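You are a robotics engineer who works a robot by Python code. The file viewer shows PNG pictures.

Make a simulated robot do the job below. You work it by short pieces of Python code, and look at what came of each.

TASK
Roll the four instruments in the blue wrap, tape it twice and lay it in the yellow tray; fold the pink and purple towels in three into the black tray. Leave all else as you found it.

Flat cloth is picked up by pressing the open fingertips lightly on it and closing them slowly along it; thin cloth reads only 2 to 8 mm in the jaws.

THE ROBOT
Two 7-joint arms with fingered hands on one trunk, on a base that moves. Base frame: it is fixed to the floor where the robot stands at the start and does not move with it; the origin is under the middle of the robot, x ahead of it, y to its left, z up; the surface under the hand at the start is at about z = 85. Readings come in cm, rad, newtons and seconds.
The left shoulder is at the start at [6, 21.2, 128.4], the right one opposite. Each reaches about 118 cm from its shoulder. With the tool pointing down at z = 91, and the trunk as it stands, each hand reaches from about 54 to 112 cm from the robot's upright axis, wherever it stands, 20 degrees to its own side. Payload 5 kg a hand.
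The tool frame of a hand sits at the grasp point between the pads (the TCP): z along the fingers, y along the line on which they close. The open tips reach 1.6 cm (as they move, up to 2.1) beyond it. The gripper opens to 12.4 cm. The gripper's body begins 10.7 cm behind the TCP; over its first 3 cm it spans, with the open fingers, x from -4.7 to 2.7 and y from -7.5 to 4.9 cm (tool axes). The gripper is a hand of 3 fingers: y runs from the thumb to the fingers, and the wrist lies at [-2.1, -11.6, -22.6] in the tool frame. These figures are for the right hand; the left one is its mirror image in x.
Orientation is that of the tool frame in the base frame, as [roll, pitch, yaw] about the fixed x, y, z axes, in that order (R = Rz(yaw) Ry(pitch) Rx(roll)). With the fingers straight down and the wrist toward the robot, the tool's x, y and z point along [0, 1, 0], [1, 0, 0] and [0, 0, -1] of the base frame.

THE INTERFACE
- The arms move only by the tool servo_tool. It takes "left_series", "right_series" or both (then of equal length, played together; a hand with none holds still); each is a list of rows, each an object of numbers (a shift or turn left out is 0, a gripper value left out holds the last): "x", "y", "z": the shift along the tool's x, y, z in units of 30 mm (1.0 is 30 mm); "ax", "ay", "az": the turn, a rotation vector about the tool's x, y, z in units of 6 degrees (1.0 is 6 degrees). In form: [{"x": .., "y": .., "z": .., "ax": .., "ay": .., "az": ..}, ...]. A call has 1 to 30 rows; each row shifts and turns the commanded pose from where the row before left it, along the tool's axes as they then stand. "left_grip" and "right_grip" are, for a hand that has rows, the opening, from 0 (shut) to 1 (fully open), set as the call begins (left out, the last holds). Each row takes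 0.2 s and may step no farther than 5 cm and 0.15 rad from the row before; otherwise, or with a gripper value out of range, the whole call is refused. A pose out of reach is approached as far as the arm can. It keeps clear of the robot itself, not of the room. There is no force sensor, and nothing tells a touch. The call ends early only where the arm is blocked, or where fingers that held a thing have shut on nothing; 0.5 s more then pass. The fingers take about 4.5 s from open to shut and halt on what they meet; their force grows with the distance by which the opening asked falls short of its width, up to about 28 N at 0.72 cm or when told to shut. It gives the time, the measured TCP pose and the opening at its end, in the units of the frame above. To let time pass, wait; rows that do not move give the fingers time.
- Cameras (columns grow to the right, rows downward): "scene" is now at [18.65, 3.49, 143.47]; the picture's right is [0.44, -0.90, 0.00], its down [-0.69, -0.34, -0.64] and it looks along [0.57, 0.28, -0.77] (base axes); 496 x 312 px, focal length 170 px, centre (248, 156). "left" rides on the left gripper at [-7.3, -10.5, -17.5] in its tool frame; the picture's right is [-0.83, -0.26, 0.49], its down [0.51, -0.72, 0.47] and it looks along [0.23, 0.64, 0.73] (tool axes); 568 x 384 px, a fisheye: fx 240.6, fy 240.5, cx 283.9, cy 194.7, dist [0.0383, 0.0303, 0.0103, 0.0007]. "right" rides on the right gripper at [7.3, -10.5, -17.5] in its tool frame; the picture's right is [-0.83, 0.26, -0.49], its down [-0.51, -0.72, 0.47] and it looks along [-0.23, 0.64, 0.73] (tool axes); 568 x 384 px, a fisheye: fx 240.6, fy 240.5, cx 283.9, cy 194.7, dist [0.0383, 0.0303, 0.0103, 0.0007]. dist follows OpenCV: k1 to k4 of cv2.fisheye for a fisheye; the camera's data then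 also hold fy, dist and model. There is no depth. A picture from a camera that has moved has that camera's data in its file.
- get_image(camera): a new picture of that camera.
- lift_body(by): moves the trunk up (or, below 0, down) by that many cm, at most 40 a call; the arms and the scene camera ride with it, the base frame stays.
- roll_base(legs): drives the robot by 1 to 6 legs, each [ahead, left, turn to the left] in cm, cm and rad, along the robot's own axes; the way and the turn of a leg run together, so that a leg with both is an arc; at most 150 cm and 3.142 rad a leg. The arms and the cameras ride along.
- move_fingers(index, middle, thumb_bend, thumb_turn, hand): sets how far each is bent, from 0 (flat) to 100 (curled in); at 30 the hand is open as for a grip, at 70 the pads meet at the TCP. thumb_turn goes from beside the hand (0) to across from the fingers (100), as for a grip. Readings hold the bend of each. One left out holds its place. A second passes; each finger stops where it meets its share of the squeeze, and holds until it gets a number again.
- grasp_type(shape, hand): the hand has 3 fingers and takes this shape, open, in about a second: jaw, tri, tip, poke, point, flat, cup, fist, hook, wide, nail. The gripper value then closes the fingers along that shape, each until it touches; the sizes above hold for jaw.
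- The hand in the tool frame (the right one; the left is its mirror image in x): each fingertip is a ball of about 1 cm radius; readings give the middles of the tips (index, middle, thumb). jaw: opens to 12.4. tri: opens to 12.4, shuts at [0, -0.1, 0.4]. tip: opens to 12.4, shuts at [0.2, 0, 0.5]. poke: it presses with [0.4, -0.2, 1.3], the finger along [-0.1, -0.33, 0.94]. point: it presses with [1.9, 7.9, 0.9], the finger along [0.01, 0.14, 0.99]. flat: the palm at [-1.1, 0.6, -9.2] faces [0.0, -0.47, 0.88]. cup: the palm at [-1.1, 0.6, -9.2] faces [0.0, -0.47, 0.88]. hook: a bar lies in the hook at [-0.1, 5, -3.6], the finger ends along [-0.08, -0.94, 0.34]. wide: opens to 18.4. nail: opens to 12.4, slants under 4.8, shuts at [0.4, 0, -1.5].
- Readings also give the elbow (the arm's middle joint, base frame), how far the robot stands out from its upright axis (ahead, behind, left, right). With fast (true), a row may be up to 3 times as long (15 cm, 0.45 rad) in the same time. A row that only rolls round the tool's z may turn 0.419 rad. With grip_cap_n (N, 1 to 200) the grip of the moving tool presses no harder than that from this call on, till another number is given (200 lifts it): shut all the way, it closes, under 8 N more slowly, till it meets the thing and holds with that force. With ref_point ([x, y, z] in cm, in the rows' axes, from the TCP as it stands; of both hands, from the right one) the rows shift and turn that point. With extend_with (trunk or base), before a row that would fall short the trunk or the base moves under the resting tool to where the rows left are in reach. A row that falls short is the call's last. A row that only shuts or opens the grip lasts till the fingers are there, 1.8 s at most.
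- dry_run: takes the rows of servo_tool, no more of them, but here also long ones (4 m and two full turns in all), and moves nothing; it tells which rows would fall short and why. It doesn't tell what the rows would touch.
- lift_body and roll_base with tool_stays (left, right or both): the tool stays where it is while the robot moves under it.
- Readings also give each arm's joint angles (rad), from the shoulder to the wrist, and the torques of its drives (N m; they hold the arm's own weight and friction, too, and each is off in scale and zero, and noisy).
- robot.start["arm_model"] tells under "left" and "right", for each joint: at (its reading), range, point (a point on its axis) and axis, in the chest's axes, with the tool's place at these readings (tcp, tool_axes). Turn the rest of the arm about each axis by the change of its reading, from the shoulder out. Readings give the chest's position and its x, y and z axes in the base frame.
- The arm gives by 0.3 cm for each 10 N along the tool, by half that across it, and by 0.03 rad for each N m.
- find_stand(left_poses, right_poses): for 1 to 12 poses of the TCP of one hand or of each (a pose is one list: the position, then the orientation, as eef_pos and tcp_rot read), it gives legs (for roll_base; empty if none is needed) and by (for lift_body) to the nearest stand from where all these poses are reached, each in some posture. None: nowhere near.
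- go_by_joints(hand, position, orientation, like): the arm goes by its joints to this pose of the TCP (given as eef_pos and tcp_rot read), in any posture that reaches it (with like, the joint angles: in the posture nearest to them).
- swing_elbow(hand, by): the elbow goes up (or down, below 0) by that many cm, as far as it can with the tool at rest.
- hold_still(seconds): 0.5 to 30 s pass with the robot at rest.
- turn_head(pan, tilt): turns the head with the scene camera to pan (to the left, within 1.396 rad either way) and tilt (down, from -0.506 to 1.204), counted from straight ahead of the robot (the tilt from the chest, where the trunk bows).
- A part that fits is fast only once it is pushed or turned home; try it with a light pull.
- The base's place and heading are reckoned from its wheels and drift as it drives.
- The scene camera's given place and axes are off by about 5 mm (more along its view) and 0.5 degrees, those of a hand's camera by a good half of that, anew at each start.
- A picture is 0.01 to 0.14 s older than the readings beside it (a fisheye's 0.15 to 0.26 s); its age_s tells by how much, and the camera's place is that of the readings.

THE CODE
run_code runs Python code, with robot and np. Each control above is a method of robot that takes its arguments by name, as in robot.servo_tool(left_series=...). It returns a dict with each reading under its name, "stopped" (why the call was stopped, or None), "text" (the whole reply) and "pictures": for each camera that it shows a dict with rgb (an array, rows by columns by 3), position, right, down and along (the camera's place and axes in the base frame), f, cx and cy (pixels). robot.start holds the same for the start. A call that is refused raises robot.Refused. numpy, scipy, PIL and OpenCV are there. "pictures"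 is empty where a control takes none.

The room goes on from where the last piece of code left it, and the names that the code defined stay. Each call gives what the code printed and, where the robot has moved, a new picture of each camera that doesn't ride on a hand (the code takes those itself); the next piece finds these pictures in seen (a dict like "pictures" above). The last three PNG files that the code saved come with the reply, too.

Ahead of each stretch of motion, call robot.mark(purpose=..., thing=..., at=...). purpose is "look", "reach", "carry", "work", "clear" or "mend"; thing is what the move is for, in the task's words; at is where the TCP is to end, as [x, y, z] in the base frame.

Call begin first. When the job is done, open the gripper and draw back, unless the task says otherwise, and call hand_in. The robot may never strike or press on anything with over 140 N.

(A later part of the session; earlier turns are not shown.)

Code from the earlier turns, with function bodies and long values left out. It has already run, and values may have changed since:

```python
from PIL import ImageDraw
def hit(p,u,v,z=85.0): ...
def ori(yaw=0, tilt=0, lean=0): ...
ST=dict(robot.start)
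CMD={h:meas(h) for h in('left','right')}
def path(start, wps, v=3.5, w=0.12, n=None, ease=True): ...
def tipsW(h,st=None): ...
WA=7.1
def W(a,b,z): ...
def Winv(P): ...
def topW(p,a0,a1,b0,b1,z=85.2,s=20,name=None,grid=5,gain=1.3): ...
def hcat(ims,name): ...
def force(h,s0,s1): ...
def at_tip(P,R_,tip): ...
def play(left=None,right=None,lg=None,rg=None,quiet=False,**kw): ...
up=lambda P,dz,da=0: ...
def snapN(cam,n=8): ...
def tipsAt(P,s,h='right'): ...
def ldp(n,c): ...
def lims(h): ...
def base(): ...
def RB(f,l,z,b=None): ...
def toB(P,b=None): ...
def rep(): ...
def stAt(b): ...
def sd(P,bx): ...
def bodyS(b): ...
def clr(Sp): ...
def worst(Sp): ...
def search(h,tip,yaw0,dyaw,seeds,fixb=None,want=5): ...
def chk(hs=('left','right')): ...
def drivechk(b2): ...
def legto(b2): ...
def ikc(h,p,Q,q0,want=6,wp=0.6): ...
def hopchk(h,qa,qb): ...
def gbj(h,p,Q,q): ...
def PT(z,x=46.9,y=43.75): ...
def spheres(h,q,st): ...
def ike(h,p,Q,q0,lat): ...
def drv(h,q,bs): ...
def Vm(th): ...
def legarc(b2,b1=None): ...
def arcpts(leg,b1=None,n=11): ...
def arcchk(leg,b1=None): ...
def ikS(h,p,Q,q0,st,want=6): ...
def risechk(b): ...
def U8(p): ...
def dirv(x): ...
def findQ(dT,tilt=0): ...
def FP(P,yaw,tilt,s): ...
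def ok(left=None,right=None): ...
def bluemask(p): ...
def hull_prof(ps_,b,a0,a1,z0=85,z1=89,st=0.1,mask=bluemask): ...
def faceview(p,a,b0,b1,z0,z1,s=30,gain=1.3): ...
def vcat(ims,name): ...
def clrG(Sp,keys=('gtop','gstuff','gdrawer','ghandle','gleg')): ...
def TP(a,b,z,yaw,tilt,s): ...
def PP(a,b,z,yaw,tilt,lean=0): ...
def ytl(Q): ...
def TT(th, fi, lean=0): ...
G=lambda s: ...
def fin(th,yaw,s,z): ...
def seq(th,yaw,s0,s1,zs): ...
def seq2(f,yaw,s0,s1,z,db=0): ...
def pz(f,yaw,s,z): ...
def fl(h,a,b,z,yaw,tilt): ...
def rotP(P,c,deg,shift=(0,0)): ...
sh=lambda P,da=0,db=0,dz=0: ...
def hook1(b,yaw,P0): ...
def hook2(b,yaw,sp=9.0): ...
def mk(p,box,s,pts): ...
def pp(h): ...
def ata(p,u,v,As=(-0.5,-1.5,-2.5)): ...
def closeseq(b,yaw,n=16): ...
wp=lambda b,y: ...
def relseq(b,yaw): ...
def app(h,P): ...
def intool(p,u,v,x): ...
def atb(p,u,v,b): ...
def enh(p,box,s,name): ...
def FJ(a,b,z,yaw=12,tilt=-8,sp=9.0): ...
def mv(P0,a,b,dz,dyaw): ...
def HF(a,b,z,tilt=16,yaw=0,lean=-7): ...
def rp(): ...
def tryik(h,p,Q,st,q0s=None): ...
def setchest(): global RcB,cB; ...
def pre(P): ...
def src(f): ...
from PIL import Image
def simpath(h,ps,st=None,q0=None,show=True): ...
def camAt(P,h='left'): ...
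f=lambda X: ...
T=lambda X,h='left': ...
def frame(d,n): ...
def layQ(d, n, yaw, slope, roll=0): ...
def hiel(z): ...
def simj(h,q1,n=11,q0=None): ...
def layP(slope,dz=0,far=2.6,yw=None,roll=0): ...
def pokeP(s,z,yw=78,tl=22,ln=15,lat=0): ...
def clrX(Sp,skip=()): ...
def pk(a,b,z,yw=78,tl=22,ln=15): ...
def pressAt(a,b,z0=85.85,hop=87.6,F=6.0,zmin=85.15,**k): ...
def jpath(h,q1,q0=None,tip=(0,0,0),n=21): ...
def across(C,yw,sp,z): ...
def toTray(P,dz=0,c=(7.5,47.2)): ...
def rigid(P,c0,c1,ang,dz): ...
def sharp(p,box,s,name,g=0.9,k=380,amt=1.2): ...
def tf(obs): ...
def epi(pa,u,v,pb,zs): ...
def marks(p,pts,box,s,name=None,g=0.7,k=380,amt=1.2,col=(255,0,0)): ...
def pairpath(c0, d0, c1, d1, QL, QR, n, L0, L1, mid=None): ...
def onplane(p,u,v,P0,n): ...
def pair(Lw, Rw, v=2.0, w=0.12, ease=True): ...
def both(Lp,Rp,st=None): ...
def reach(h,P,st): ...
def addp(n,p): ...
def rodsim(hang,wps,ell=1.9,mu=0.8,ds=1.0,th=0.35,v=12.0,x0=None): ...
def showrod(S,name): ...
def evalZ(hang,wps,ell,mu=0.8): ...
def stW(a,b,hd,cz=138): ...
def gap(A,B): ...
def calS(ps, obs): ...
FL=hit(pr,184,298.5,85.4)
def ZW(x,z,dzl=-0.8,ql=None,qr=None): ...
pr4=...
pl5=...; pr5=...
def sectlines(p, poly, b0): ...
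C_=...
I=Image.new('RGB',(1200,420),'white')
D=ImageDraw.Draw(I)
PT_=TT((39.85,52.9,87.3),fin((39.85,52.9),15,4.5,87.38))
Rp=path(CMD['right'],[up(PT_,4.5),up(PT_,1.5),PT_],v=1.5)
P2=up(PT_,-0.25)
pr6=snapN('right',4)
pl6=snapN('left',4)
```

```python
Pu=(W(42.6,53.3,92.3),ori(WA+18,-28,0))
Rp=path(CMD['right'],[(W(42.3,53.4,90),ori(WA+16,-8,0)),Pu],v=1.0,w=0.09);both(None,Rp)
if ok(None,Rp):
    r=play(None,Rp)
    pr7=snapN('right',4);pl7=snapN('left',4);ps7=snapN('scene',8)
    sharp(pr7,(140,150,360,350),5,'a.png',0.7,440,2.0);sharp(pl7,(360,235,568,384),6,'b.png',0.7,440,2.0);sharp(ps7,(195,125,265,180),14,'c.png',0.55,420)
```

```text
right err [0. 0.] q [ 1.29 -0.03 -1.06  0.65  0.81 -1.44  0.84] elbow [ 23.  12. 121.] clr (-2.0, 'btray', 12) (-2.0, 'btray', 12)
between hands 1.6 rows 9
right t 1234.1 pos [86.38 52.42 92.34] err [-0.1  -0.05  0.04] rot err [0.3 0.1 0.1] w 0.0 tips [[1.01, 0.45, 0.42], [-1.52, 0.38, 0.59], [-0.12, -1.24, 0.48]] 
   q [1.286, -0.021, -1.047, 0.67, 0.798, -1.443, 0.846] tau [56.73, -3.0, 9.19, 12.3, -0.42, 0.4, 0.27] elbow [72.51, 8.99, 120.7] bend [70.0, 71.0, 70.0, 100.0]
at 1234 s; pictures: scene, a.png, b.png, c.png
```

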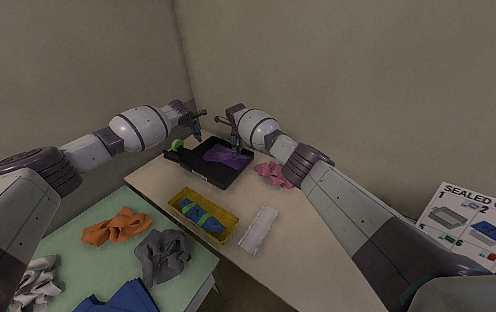

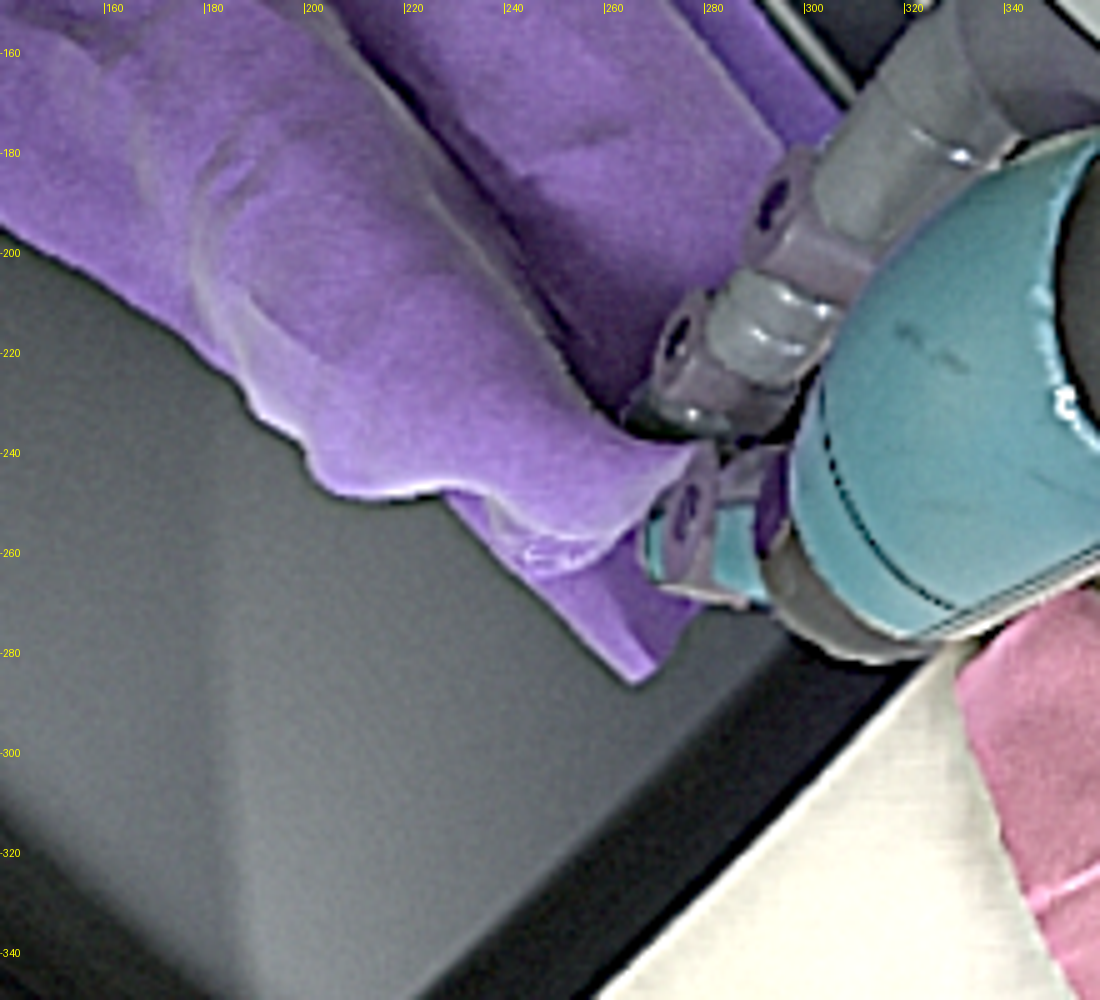

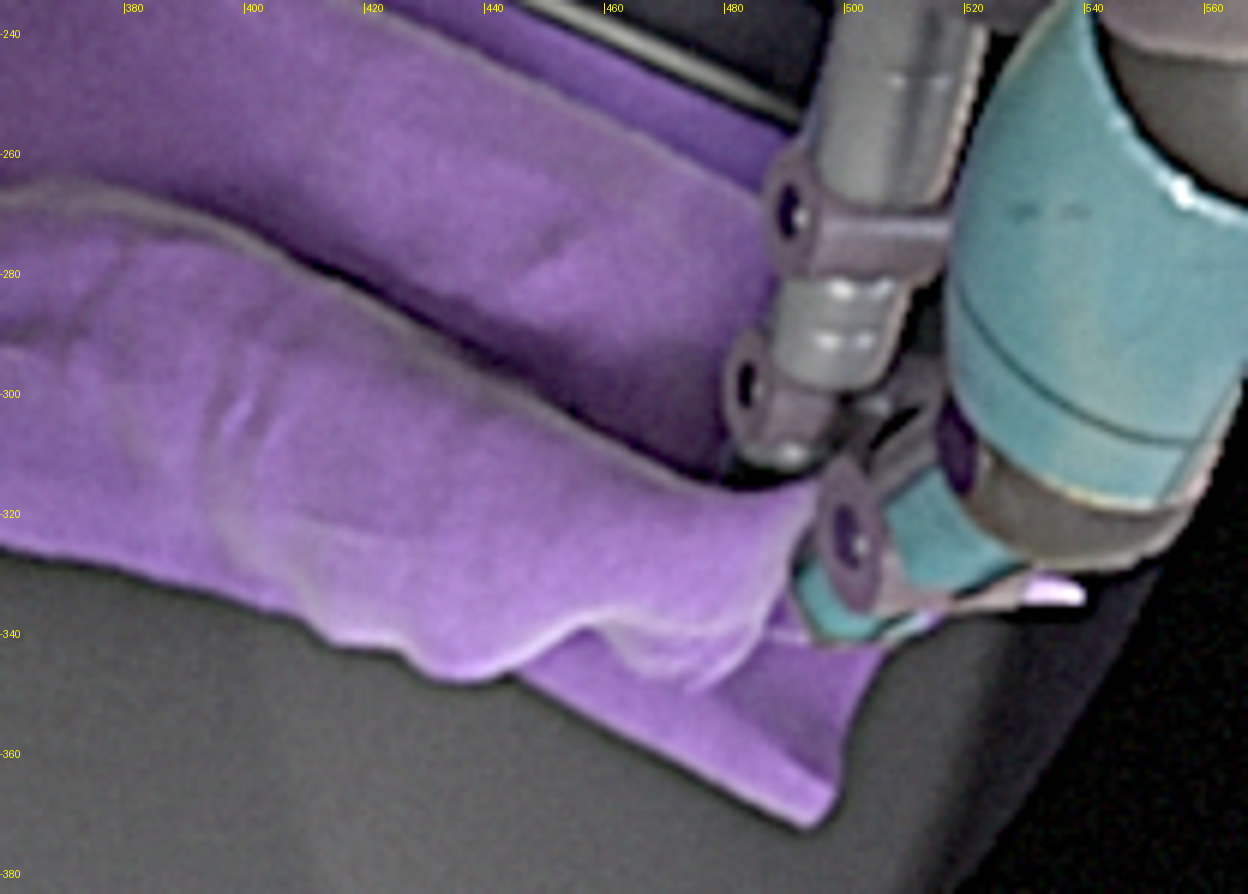

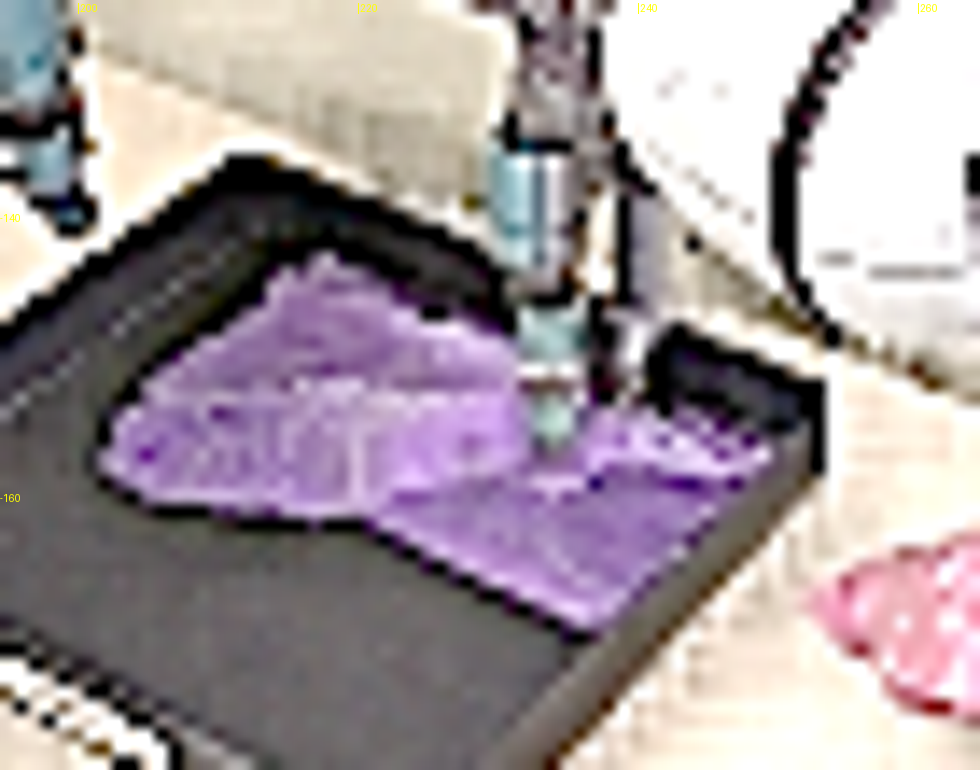

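```python
pS=calS(ps7,[(FL,213,140.5),(W(22.7,46.8,89.8),222.5,185),(W(52.2,46.6,89.8),253,151.5)])
tf([(pl7,539.5,334),(pS,249.5,156.5)]);tf([(pl7,474,349),(pr7,248,265)]);tf([(pl7,474,349),(pS,234,159.5)]);tf([(pl7,436,348),(pr7,205,248)])
ps7=snapN('scene',24);pl7=snapN('left',12)
sharp(ps7,(215,140,260,175),24,'a.png',0.7,480,1.2);sharp(pl7,(450,305,560,380),11,'b.png',0.9,440,2.0)
```

```text
[45.04 46.71 89.77] [1.74 1.74] dist from right tcp 7.5
[38.72 54.05 90.9 ] [0.07 0.07] dist from right tcp 4.1
[39.75 53.07 89.42] [0.91 0.91] dist from right tcp 4.0
[36.99 57.82 91.69] [0.11 0.11] dist from right tcp 7.2
at 1234 s; pictures: a.png, b.png
```

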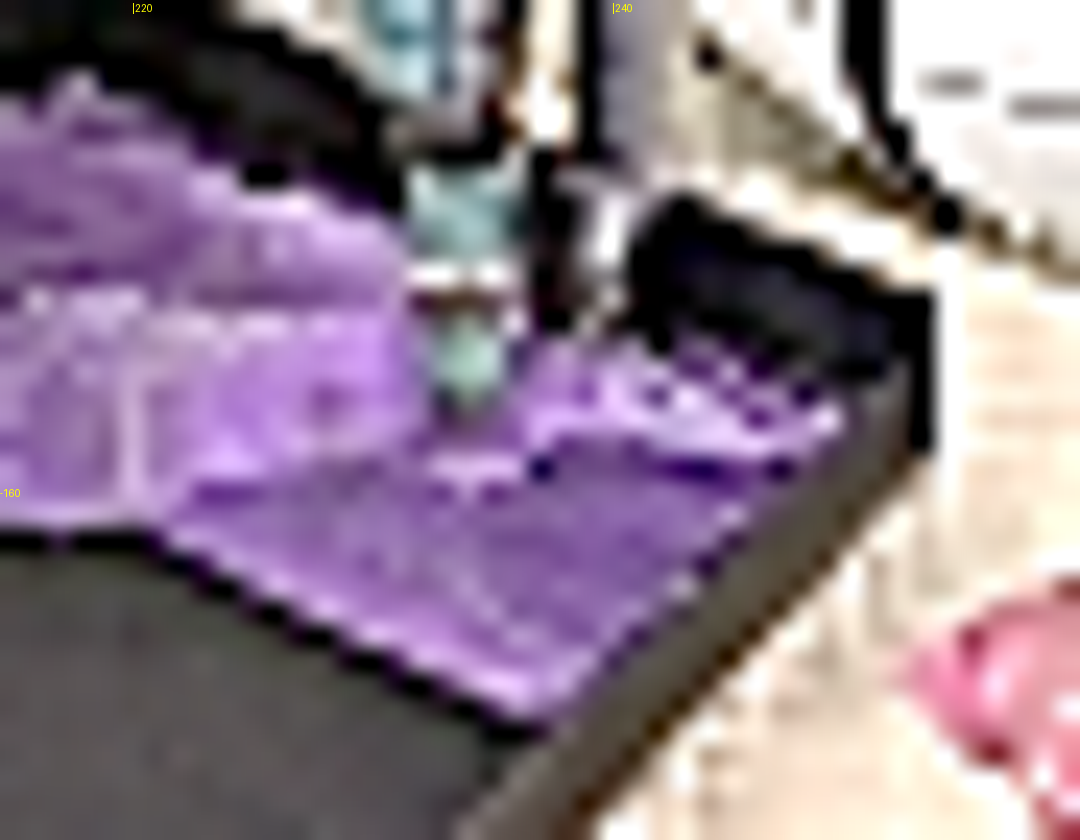

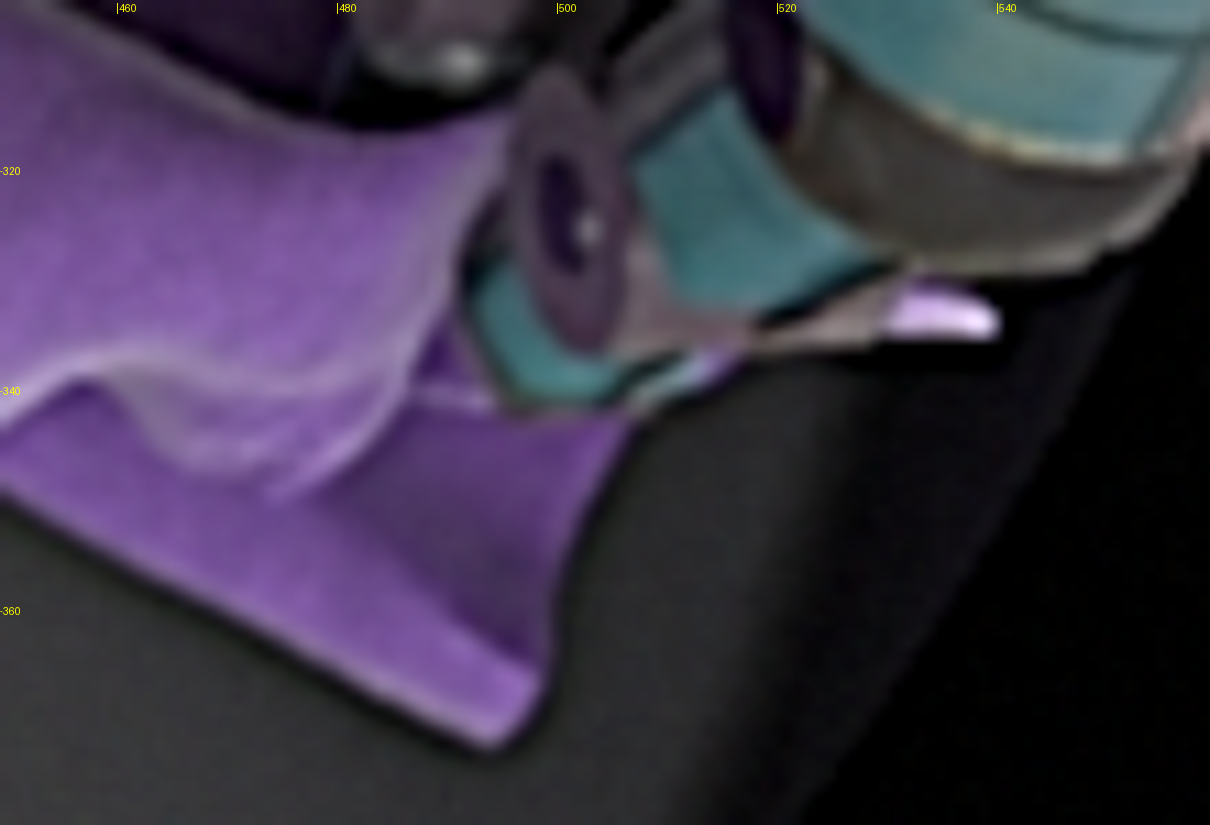

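```python
FPz=lambda p,Q,s,sg=1:at_tip(W(*p),Q,[-0.35*sg,s/2-0.05,0.5])
Qs=ori(WA+24,-33,0)
Rw=[FPz((41.0,52.4,89.6),Qs,1.2),FPz((42.6,53.2,87.5),Qs,1.2)]
Rp=path(CMD['right'],Rw,v=0.9,w=0.08)
Ro=[FPz((42.7,53.2,87.45),Qs,min(6.5,1.2+0.55*max(0,i-0.5))) for i in range(1,11)]
Lw=[(W(36,77,102),ori(WA+40,0,-18))]
Lp=path(CMD['left'],Lw,n=len(Rp))
both(Lp,Rp+Ro)
if ok(Lp,Rp+Ro):
    r=play(Lp,Rp,quiet=True)
    r=play(None,Ro,rg=G(6.5));rp()
    pr8=snapN('right',4);pl8=snapN('left',4)
    sharp(pr8,(170,150,360,330),5,'a.png',0.7,440,2.0);sharp(pl8,(360,205,568,384),6,'b.png',0.7,440,2.0)
```

```text
left err [0. 0.] q [ 1.33  0.75 -1.26  1.16  1.2  -0.82  0.66] elbow [-21.  65. 126.] clr (10.1, 'btray', 12) (10.1, 'btray', 12)
right err [0.12  0.005] q [ 1.29 -0.05 -1.1   0.57  0.91 -1.43  0.71] elbow [ 22.  13. 121.] clr (-2.1, 'btray', 12) (-2.1, 'btray', 12)
between hands 2.1 rows 19
right t 1240.4 pos [84.3  51.34 89.68] err [-0.08 -0.09  0.09] rot err [ 0.1 -0.2 -0. ] w 4.47 tips [[0.87, 3.23, 0.51], [-1.47, 3.2, 0.45], [-0.03, -3.34, 0.41]] 
   q [1.367, -0.019, -1.379, 0.59, 1.175, -1.356, 0.763] tau [57.04, -2.49, 9.58, 6.11, 0.08, 0.29, 0.12] elbow [72.9, 9.9, 123.2] bend [56.0, 56.0, 56.0, 100.0]
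[[0.87, 3.23, 0.51], [-1.47, 3.2, 0.45], [-0.03, -3.34, 0.41]] [array([42.17, 54.26, 87.5 ]), array([43.13, 52.12, 87.57]), array([37.54, 51.21, 91.15])] [ 2.7  1.2 -2.3] [-0.08 -0.09  0.09] [ 8.34 -2.19 -9.4  -4.87  1.28 -0.38  0.08]
at 1240 s; pictures: scene, a.png, b.png
```

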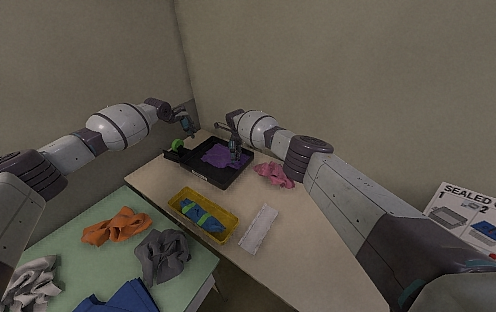

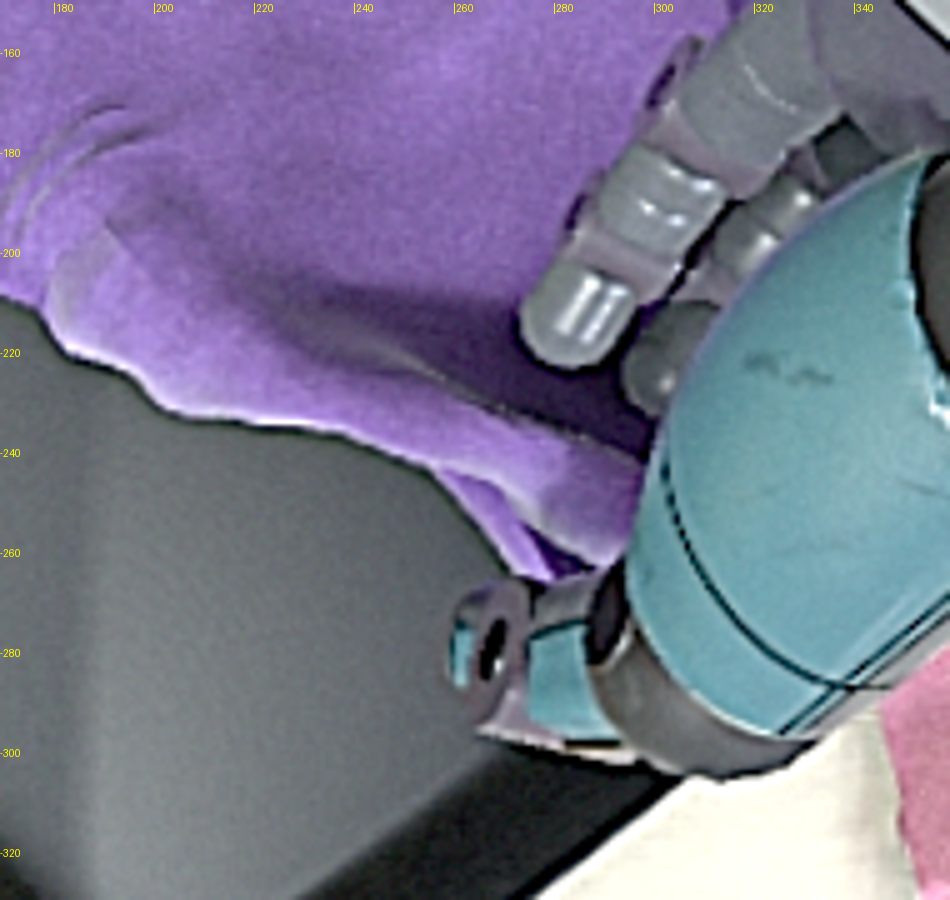

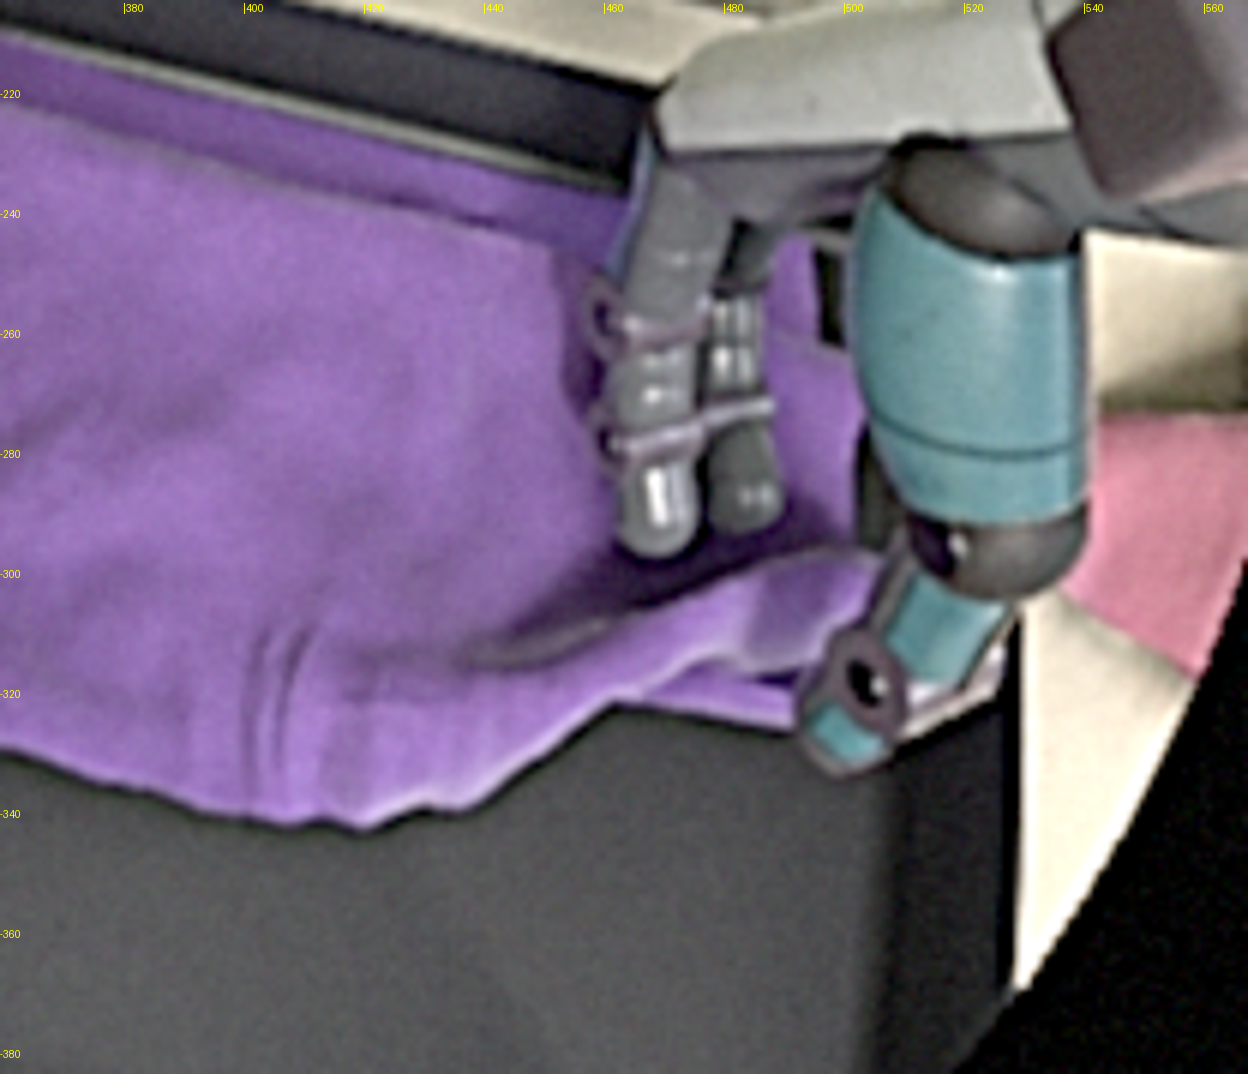

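```python
pr8=snapN('right',12);pl8=snapN('left',12);ps8=snapN('scene',16)
A=topW(U8(pr8),32,54,44,82,86.2,18,gain=2.0);B=topW(U8(pl8),32,54,44,82,86.2,18,gain=2.0);hcat([A,B],'a.png')
sharp(pl8,(430,280,530,345),12,'b.png',0.8,480,2.0);sharp(ps8,(215,140,260,175),24,'c.png',0.7,480,1.2)
```

```text
at 1240 s; pictures: a.png, b.png, c.png
```

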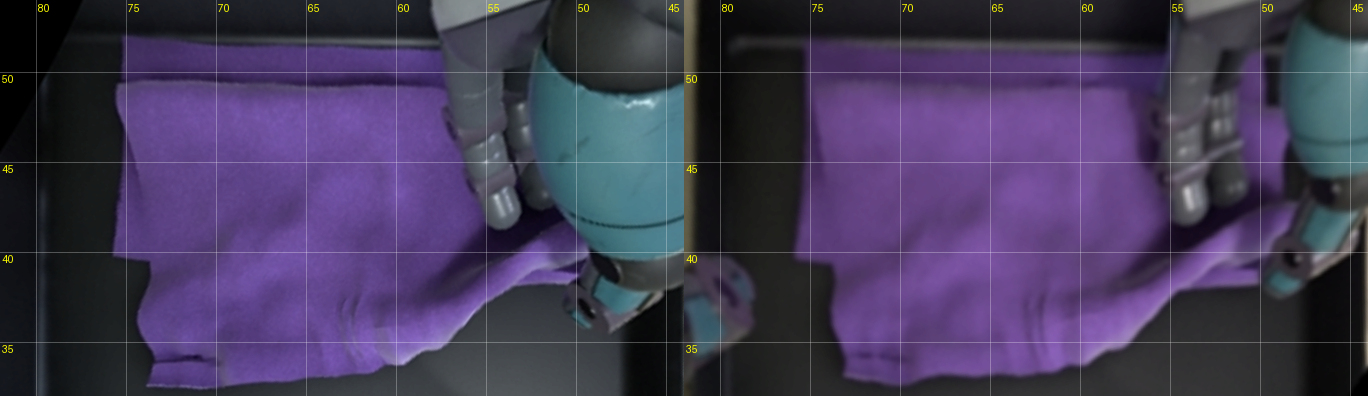

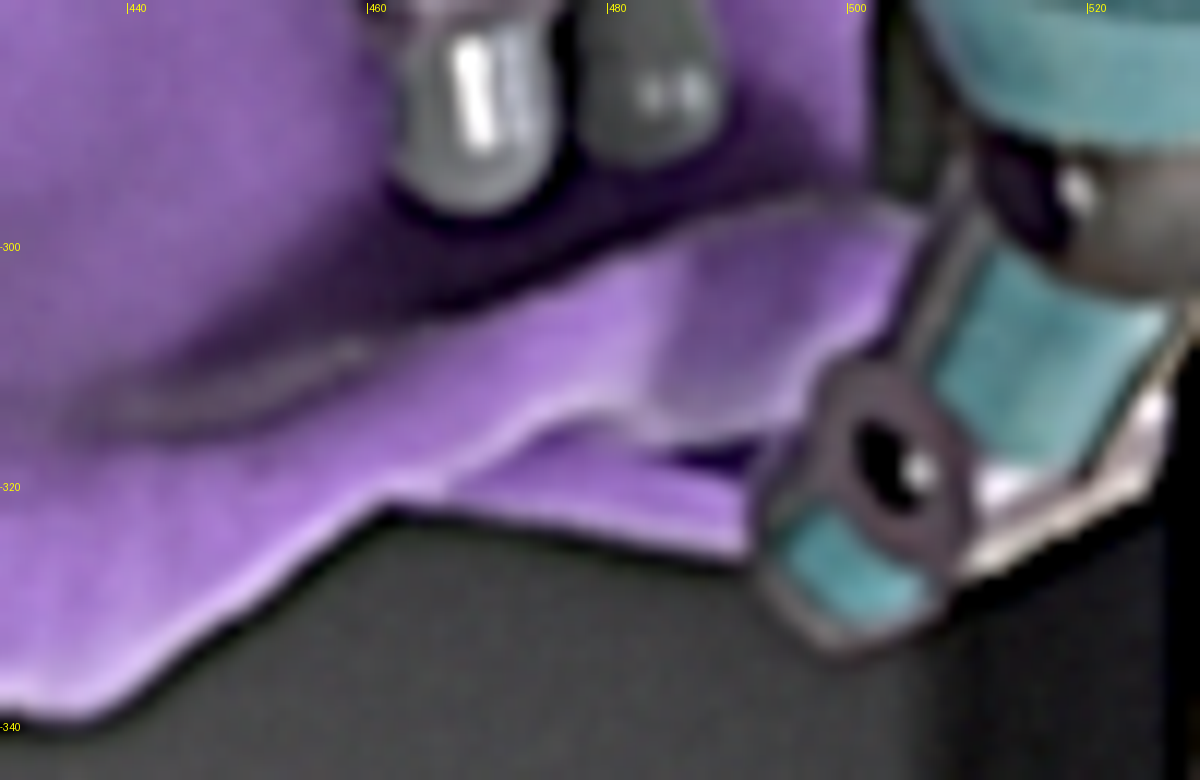

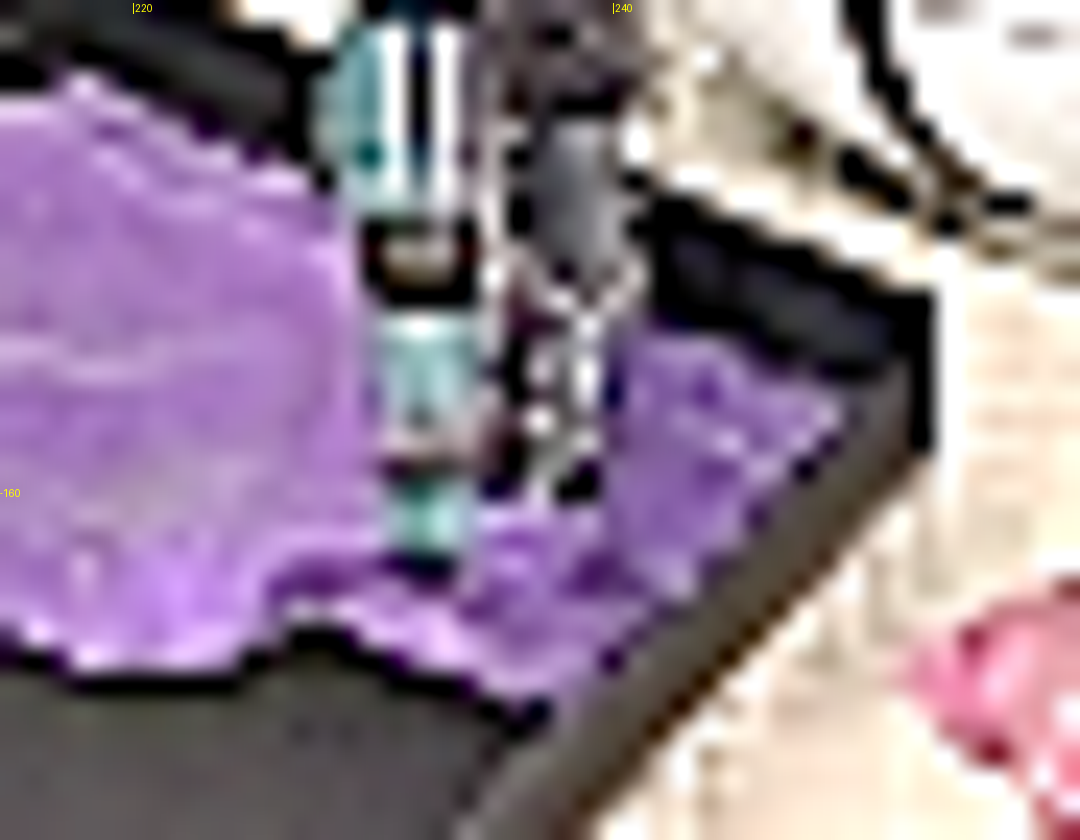

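```python
QLd=ori(WA+45,0,-8)
LT=lambda a,b,z:at_tip(W(a,b,z),QLd,[0.2,0,0.47])
Qr=ori(WA+24,-25,0)
Lw=[LT(41,72,93),LT(43.5,69.5,88.5),LT(43.5,69.5,86.95)]
Rw=[FPz((43.0,53.3,87.6),ori(WA+24,-30,0),6.5),FPz((43.5,53.5,87.6),Qr,6.5),FPz((43.5,53.5,86.95),Qr,6.5)]
Lp,Rp=pair(Lw,Rw,v=1.6);both(Lp,Rp)
robot.mark(purpose='mend',thing='purple towel',at=[float(x) for x in Rw[-1][0]])
print(ok(Lp,Rp))
```

```text
left err [0. 0.] q [ 1.28  0.47 -1.4   0.95  0.85 -0.8   0.97] elbow [-11.  58. 121.] clr (-2.6, 'btray', 12) (-2.6, 'btray', 12)
right err [0. 0.] q [ 1.35  0.06 -1.42  0.77  1.08 -1.28  0.9 ] elbow [ 25.  10. 122.] clr (-1.5, 'btray', 12) (-1.5, 'btray', 12)
between hands -4.7 rows 14
True
at 1240 s; pictures: scene
```

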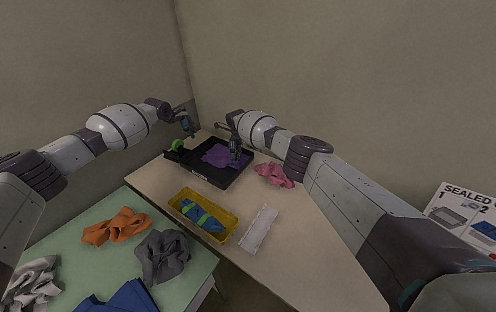

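```python
QLd=ori(WA+15,0,-22)
LT=lambda a,b,z:at_tip(W(a,b,z),QLd,[0.8,0.2,0.5])
Qr=ori(WA+34,-22,0)
Lw=[LT(41,73,93),LT(43.5,70.5,88.7),LT(43.5,70.5,87.3)]
Rw=[FPz((43.0,53.3,87.6),ori(WA+28,-29,0),6.5),FPz((43.5,53.8,87.6),Qr,6.5),FPz((43.5,53.8,86.95),Qr,6.5)]
print(tipsAt(Lw[-1],1.3,'left'),tipsAt(Rw[-1],6.5))
Lp,Rp=pair(Lw,Rw,v=1.6);both(Lp,Rp)
print(ok(Lp,Rp))
```

```text
[[44.2  69.16 87.92]
 [43.74 71.33 87.  ]
 [42.76 69.58 87.72]] [[42.81 54.72 86.99]
 [44.24 52.79 86.93]
 [38.31 50.72 89.52]]
left err [0. 0.] q [ 1.24  0.36 -1.08  0.5   1.69 -0.83 -0.38] elbow [ -7.  55. 119.] clr (-2.1, 'btray', 12) (-2.1, 'btray', 12)
right err [0. 0.] q [ 1.34  0.09 -1.44  0.84  1.06 -1.22  0.77] elbow [ 26.   8. 122.] clr (-1.6, 'btray', 12) (-1.6, 'btray', 12)
between hands 3.5 rows 14
True
at 1240 s; pictures: scene
```

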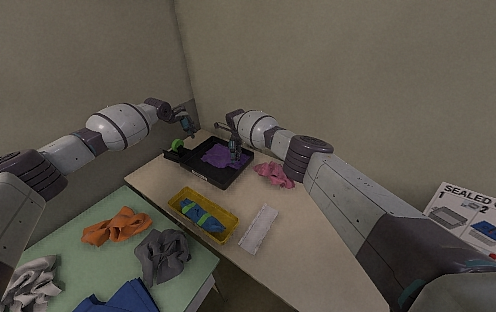

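```python
QLd=ori(WA+22,14,-22)
LT=lambda a,b,z:at_tip(W(a,b,z),QLd,[1.58,0.4,0.54])
Lw=[LT(41,74,93),LT(43.5,71.5,88.4),LT(43.5,71.5,86.95)]
print(tipsAt(Lw[-1],1.3,'left'))
Lp,Rp=pair(Lw,Rw,v=1.6)
Ld=[LT(43.5+d,71.5,86.95) for d in(0.4,0.9,1.5,2.0)];Rd=[FPz((43.5+d,53.8,86.95),Qr,6.5) for d in(0.4,0.9,1.5,2.0)]
Le=[LT(48.3,71.5,86.95)];Re=[FPz((48,53.8,86.95),ori(WA+34,-12,0),6.5)]
both(Lp+Ld+Le,Rp+Rd+Re)
if ok(Lp+Ld+path(Ld[-1],Le,n=5),Rp+Rd+path(Rd[-1],Re,n=5)):
    s0=dict(ST)
    r=play(Lp,Rp,lg=0.0);print(force('left',s0,ST),force('right',s0,ST))
    r=play(Ld,Rd)
    pr9=snapN('right',8);pl9=snapN('left',8)
    A=topW(U8(pr9),30,54,44,82,86.2,18,gain=2.0);B=topW(U8(pl9),30,54,44,82,86.2,18,gain=2.0);hcat([A,B],'a.png')
```

```text
[[44.42 69.53 87.92]
 [43.7  71.64 87.03]
 [42.99 69.67 87.44]]
left err [0. 0.] q [ 1.17  0.4  -1.13  0.68  1.58 -0.45 -0.11] elbow [-10.  55. 117.] clr (-2.3, 'btray', 12) (-2.3, 'btray', 12)
right err [0. 0.] q [ 1.33  0.15 -1.46  0.91  0.93 -1.09  0.85] elbow [ 27.   6. 121.] clr (-2.0, 'btray', 12) (-2.0, 'btray', 12)
between hands 1.8 rows 19
left t 1244.4 pos [85.1  69.26 88.04] err [-0.06  0.03  0.1 ] rot err [-0.   0.   0.2] w 0.0 tips [[-0.78, 0.6, 0.49], [1.46, 0.37, 0.33], [0.11, -0.84, 0.31]] 
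   q [1.133, 0.552, -1.19, 0.918, 1.463, -0.415, 0.108] tau [45.35, 7.09, 13.86, 6.16, 0.44, 1.39, 0.29] elbow [27.61, 50.21, 116.37] bend [70.0, 71.0, 70.0, 100.0]
right t 1244.4 pos [84.94 51.43 88.71] err [-0.05 -0.07  0.1 ] rot err [-0.2  0.1 -0. ] w 4.47 tips [[0.87, 3.23, 0.51], [-1.47, 3.2, 0.45], [-0.03, -3.34, 0.41]] 
   q [1.34, 0.091, -1.428, 0.843, 1.054, -1.23, 0.77] tau [56.21, -2.22, 13.99, 5.97, -0.54, 0.44, 0.33] elbow [76.1, 5.68, 121.82] bend [56.0, 56.0, 56.0, 100.0]
[-2.8  1.4  0.1] [-1.9 -0.8 -2. ]
left t 1245.7 pos [87.14 69.49 88.07] err [ 0.   -0.01  0.13] rot err [-0.   0.   0.2] w 0.0 tips [[-0.78, 0.6, 0.49], [1.46, 0.37, 0.33], [0.11, -0.84, 0.31]] 
   q [1.147, 0.494, -1.166, 0.834, 1.497, -0.429, 0.04] tau [46.52, 7.74, 12.39, 6.79, 0.33, 1.4, 0.3] elbow [30.2, 49.29, 116.4] bend [71.0, 71.0, 70.0, 100.0]
right t 1245.7 pos [87.   51.7  88.73] err [ 0.03 -0.06  0.12] rot err [-0.2  0.1 -0. ] w 4.47 tips [[0.87, 3.23, 0.51], [-1.47, 3.2, 0.45], [-0.03, -3.34, 0.41]] 
   q [1.347, 0.066, -1.412, 0.756, 1.068, -1.213, 0.705] tau [55.64, -2.75, 11.92, 6.11, -0.36, 0.47, 0.34] elbow [75.49, 6.61, 122.18] bend [56.0, 56.0, 56.0, 100.0]
at 1246 s; pictures: scene, a.png
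```

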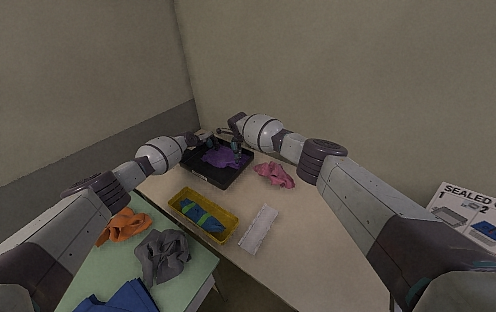

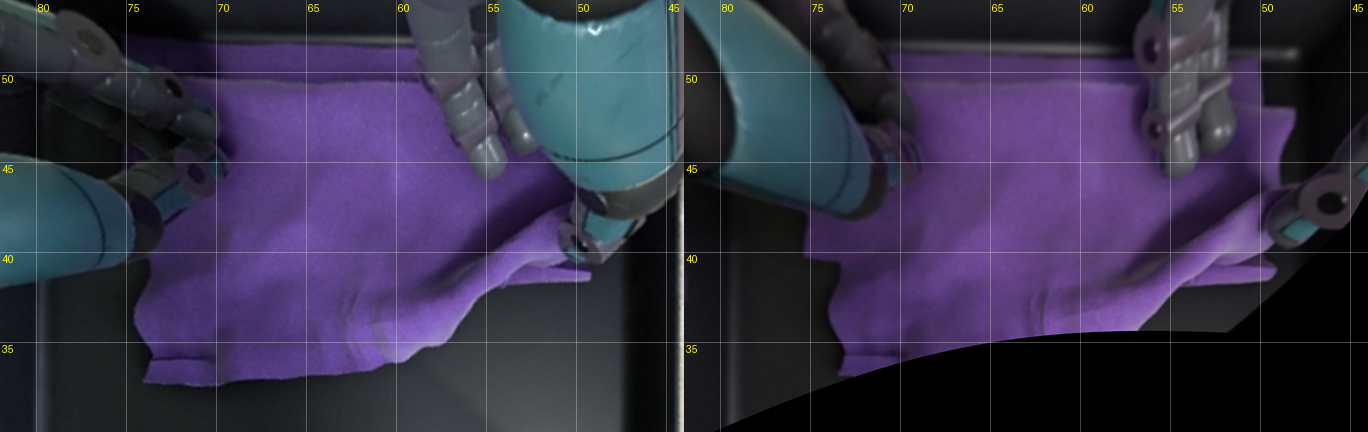

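```python
zl,zr=86.4,86.55
Lp=[LT(44.6,71.5,87.1),LT(43.8,71.5,87.0),LT(43.5,71.5,86.7),LT(43.5,71.5,zl)];Rp=[FPz((a,53.8,z),Qr,6.5) for a,z in((44.6,87.1),(43.8,87.0),(43.5,86.8),(43.5,zr))]
s0=dict(ST)
r=play(Lp,Rp);print(force('left',s0,ST),force('right',s0,ST),f(tipsW('left')),f(tipsW('right')))
Ld=[LT(43.5+d,71.5,zl) for d in(0.4,0.9,1.5,2.0)];Rd=[FPz((43.5+d,53.8,zr),Qr,6.5) for d in(0.4,0.9,1.5,2.0)]
r=play(Ld,Rd)
pr9=snapN('right',8);pl9=snapN('left',8)
A=topW(U8(pr9),30,54,44,82,86.2,18,gain=2.0);B=topW(U8(pl9),30,54,44,82,86.2,18,gain=2.0);hcat([A,B],'a.png')
```

```text
left t 1247.0 pos [85.04 69.26 87.5 ] err [-0.12  0.03  0.11] rot err [ 0.  -0.   0.2] w 0.0 tips [[-0.91, 0.51, 0.47], [1.53, 0.3, 0.46], [0.06, -0.71, 0.28]] 
   q [1.133, 0.548, -1.201, 0.906, 1.485, -0.405, 0.091] tau [43.73, 7.5, 13.09, 6.15, 0.47, 1.14, 0.1] elbow [27.72, 50.11, 116.4] bend [71.0, 71.0, 71.0, 100.0]
right t 1247.0 pos [84.99 51.41 88.32] err [-0.   -0.09  0.11] rot err [-0.2  0.1 -0. ] w 4.47 tips [[0.87, 3.23, 0.51], [-1.47, 3.2, 0.45], [-0.03, -3.34, 0.41]] 
   q [1.332, 0.087, -1.421, 0.833, 1.045, -1.229, 0.764] tau [55.14, -2.51, 13.94, 5.68, -0.38, 0.44, 0.02] elbow [75.93, 5.7, 121.51] bend [56.0, 56.0, 56.0, 100.0]
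[0.6 0.5 0.9] [-0.1  0.7 -1.3] [[44.33 69.47 87.53]
 [43.29 71.47 86.58]
 [42.86 69.8  87.07]] [[42.82 54.73 86.63]
 [44.13 52.79 86.7 ]
 [38.31 50.61 89.2 ]]
left t 1248.5 pos [87.11 69.54 87.48] err [-0.03  0.04  0.09] rot err [-0.   0.   0.2] w 0.0 tips [[-0.81, 0.48, 0.48], [1.54, 0.19, 0.42], [0.18, -0.5, 0.26]] 
   q [1.145, 0.487, -1.175, 0.815, 1.524, -0.421, 0.014] tau [45.73, 7.41, 12.48, 5.95, 0.39, 1.37, 0.24] elbow [30.38, 49.1, 116.29] bend [71.0, 72.0, 72.0, 100.0]
right t 1248.5 pos [86.93 51.73 88.33] err [-0.04 -0.03  0.12] rot err [-0.3  0.2 -0. ] w 4.47 tips [[0.87, 3.23, 0.51], [-1.47, 3.2, 0.45], [-0.03, -3.34, 0.41]] 
   q [1.339, 0.061, -1.405, 0.747, 1.059, -1.21, 0.702] tau [56.85, -1.88, 12.25, 6.76, -0.7, 0.52, 0.23] elbow [75.21, 6.69, 121.89] bend [56.0, 56.0, 56.0, 100.0]
at 1249 s; pictures: scene, a.png
```

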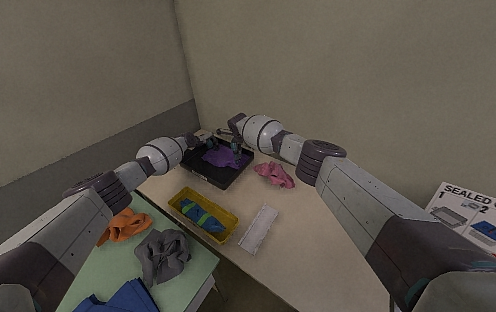

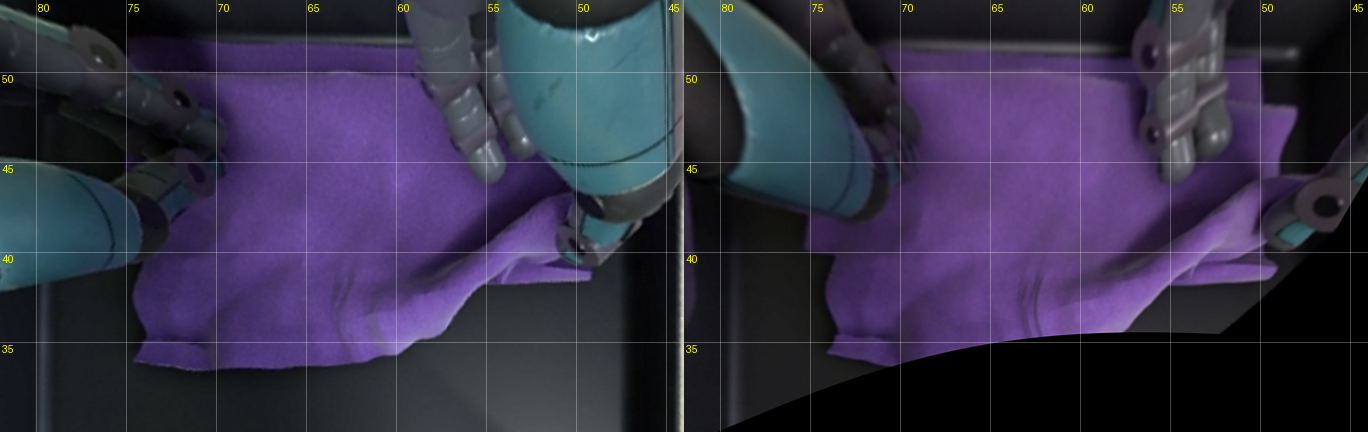

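```python
zl,zr=86.33,86.25
Lp=[LT(45.5,71.5,zl)]*4;Rp=[FPz((a,53.8,z),Qr,6.5) for a,z in((44.7,86.8),(43.7,86.8),(43.3,86.55),(43.3,zr))]
s0=dict(ST)
r=play(Lp,Rp,quiet=True);print(force('left',s0,ST),force('right',s0,ST),f(tipsW('left'))[1],f(tipsW('right'))[:2])
ss=np.array([0.1,0.25,0.42,0.6,0.77,0.9,1.0])
Ld=[LT(45.5+3.2*s,71.5+0.5*s,zl) for s in ss];Rd=[FPz((43.3+3.9*s,53.8+0.5*s,zr),Qr,6.5) for s in ss]
if ok(Ld,Rd): r=play(Ld,Rd)
pr9=snapN('right',8);pl9=snapN('left',8)
A=topW(U8(pr9),30,54,44,82,86.2,18,gain=2.0);B=topW(U8(pl9),30,54,44,82,86.2,18,gain=2.0);hcat([A,B],'a.png')
sharp(pl9,(400,215,568,345),7,'b.png',0.7,440,2.0)
```

```text
[ 0.4  0.9 -0.5] [ 0.8 -0.5  2. ] [45.19 71.42 86.5 ] [[42.55 54.55 86.42]
 [43.9  52.79 86.39]]
left t 1251.7 pos [90.17 70.41 87.45] err [-0.07 -0.01  0.13] rot err [-0.   0.   0.2] w 0.0 tips [[-0.81, 0.48, 0.48], [1.54, 0.19, 0.42], [0.18, -0.5, 0.26]] 
   q [1.175, 0.368, -1.096, 0.614, 1.614, -0.461, -0.18] tau [48.9, 5.52, 9.42, 7.55, 0.53, 1.13, 0.22] elbow [35.59, 46.62, 116.61] bend [71.0, 72.0, 72.0, 100.0]
right t 1251.7 pos [88.51 52.39 88.01] err [-0.08 -0.09  0.1 ] rot err [-0.2  0.1  0. ] w 4.43 tips [[0.74, 3.05, 0.47], [-1.47, 3.2, 0.45], [-0.03, -3.34, 0.41]] 
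   q [1.351, 0.019, -1.407, 0.632, 1.087, -1.176, 0.632] tau [57.41, -2.39, 10.02, 3.55, -0.89, 0.35, 0.17] elbow [74.02, 8.4, 122.38] bend [56.0, 56.0, 56.0, 100.0]
at 1252 s; pictures: scene, a.png, b.png
```

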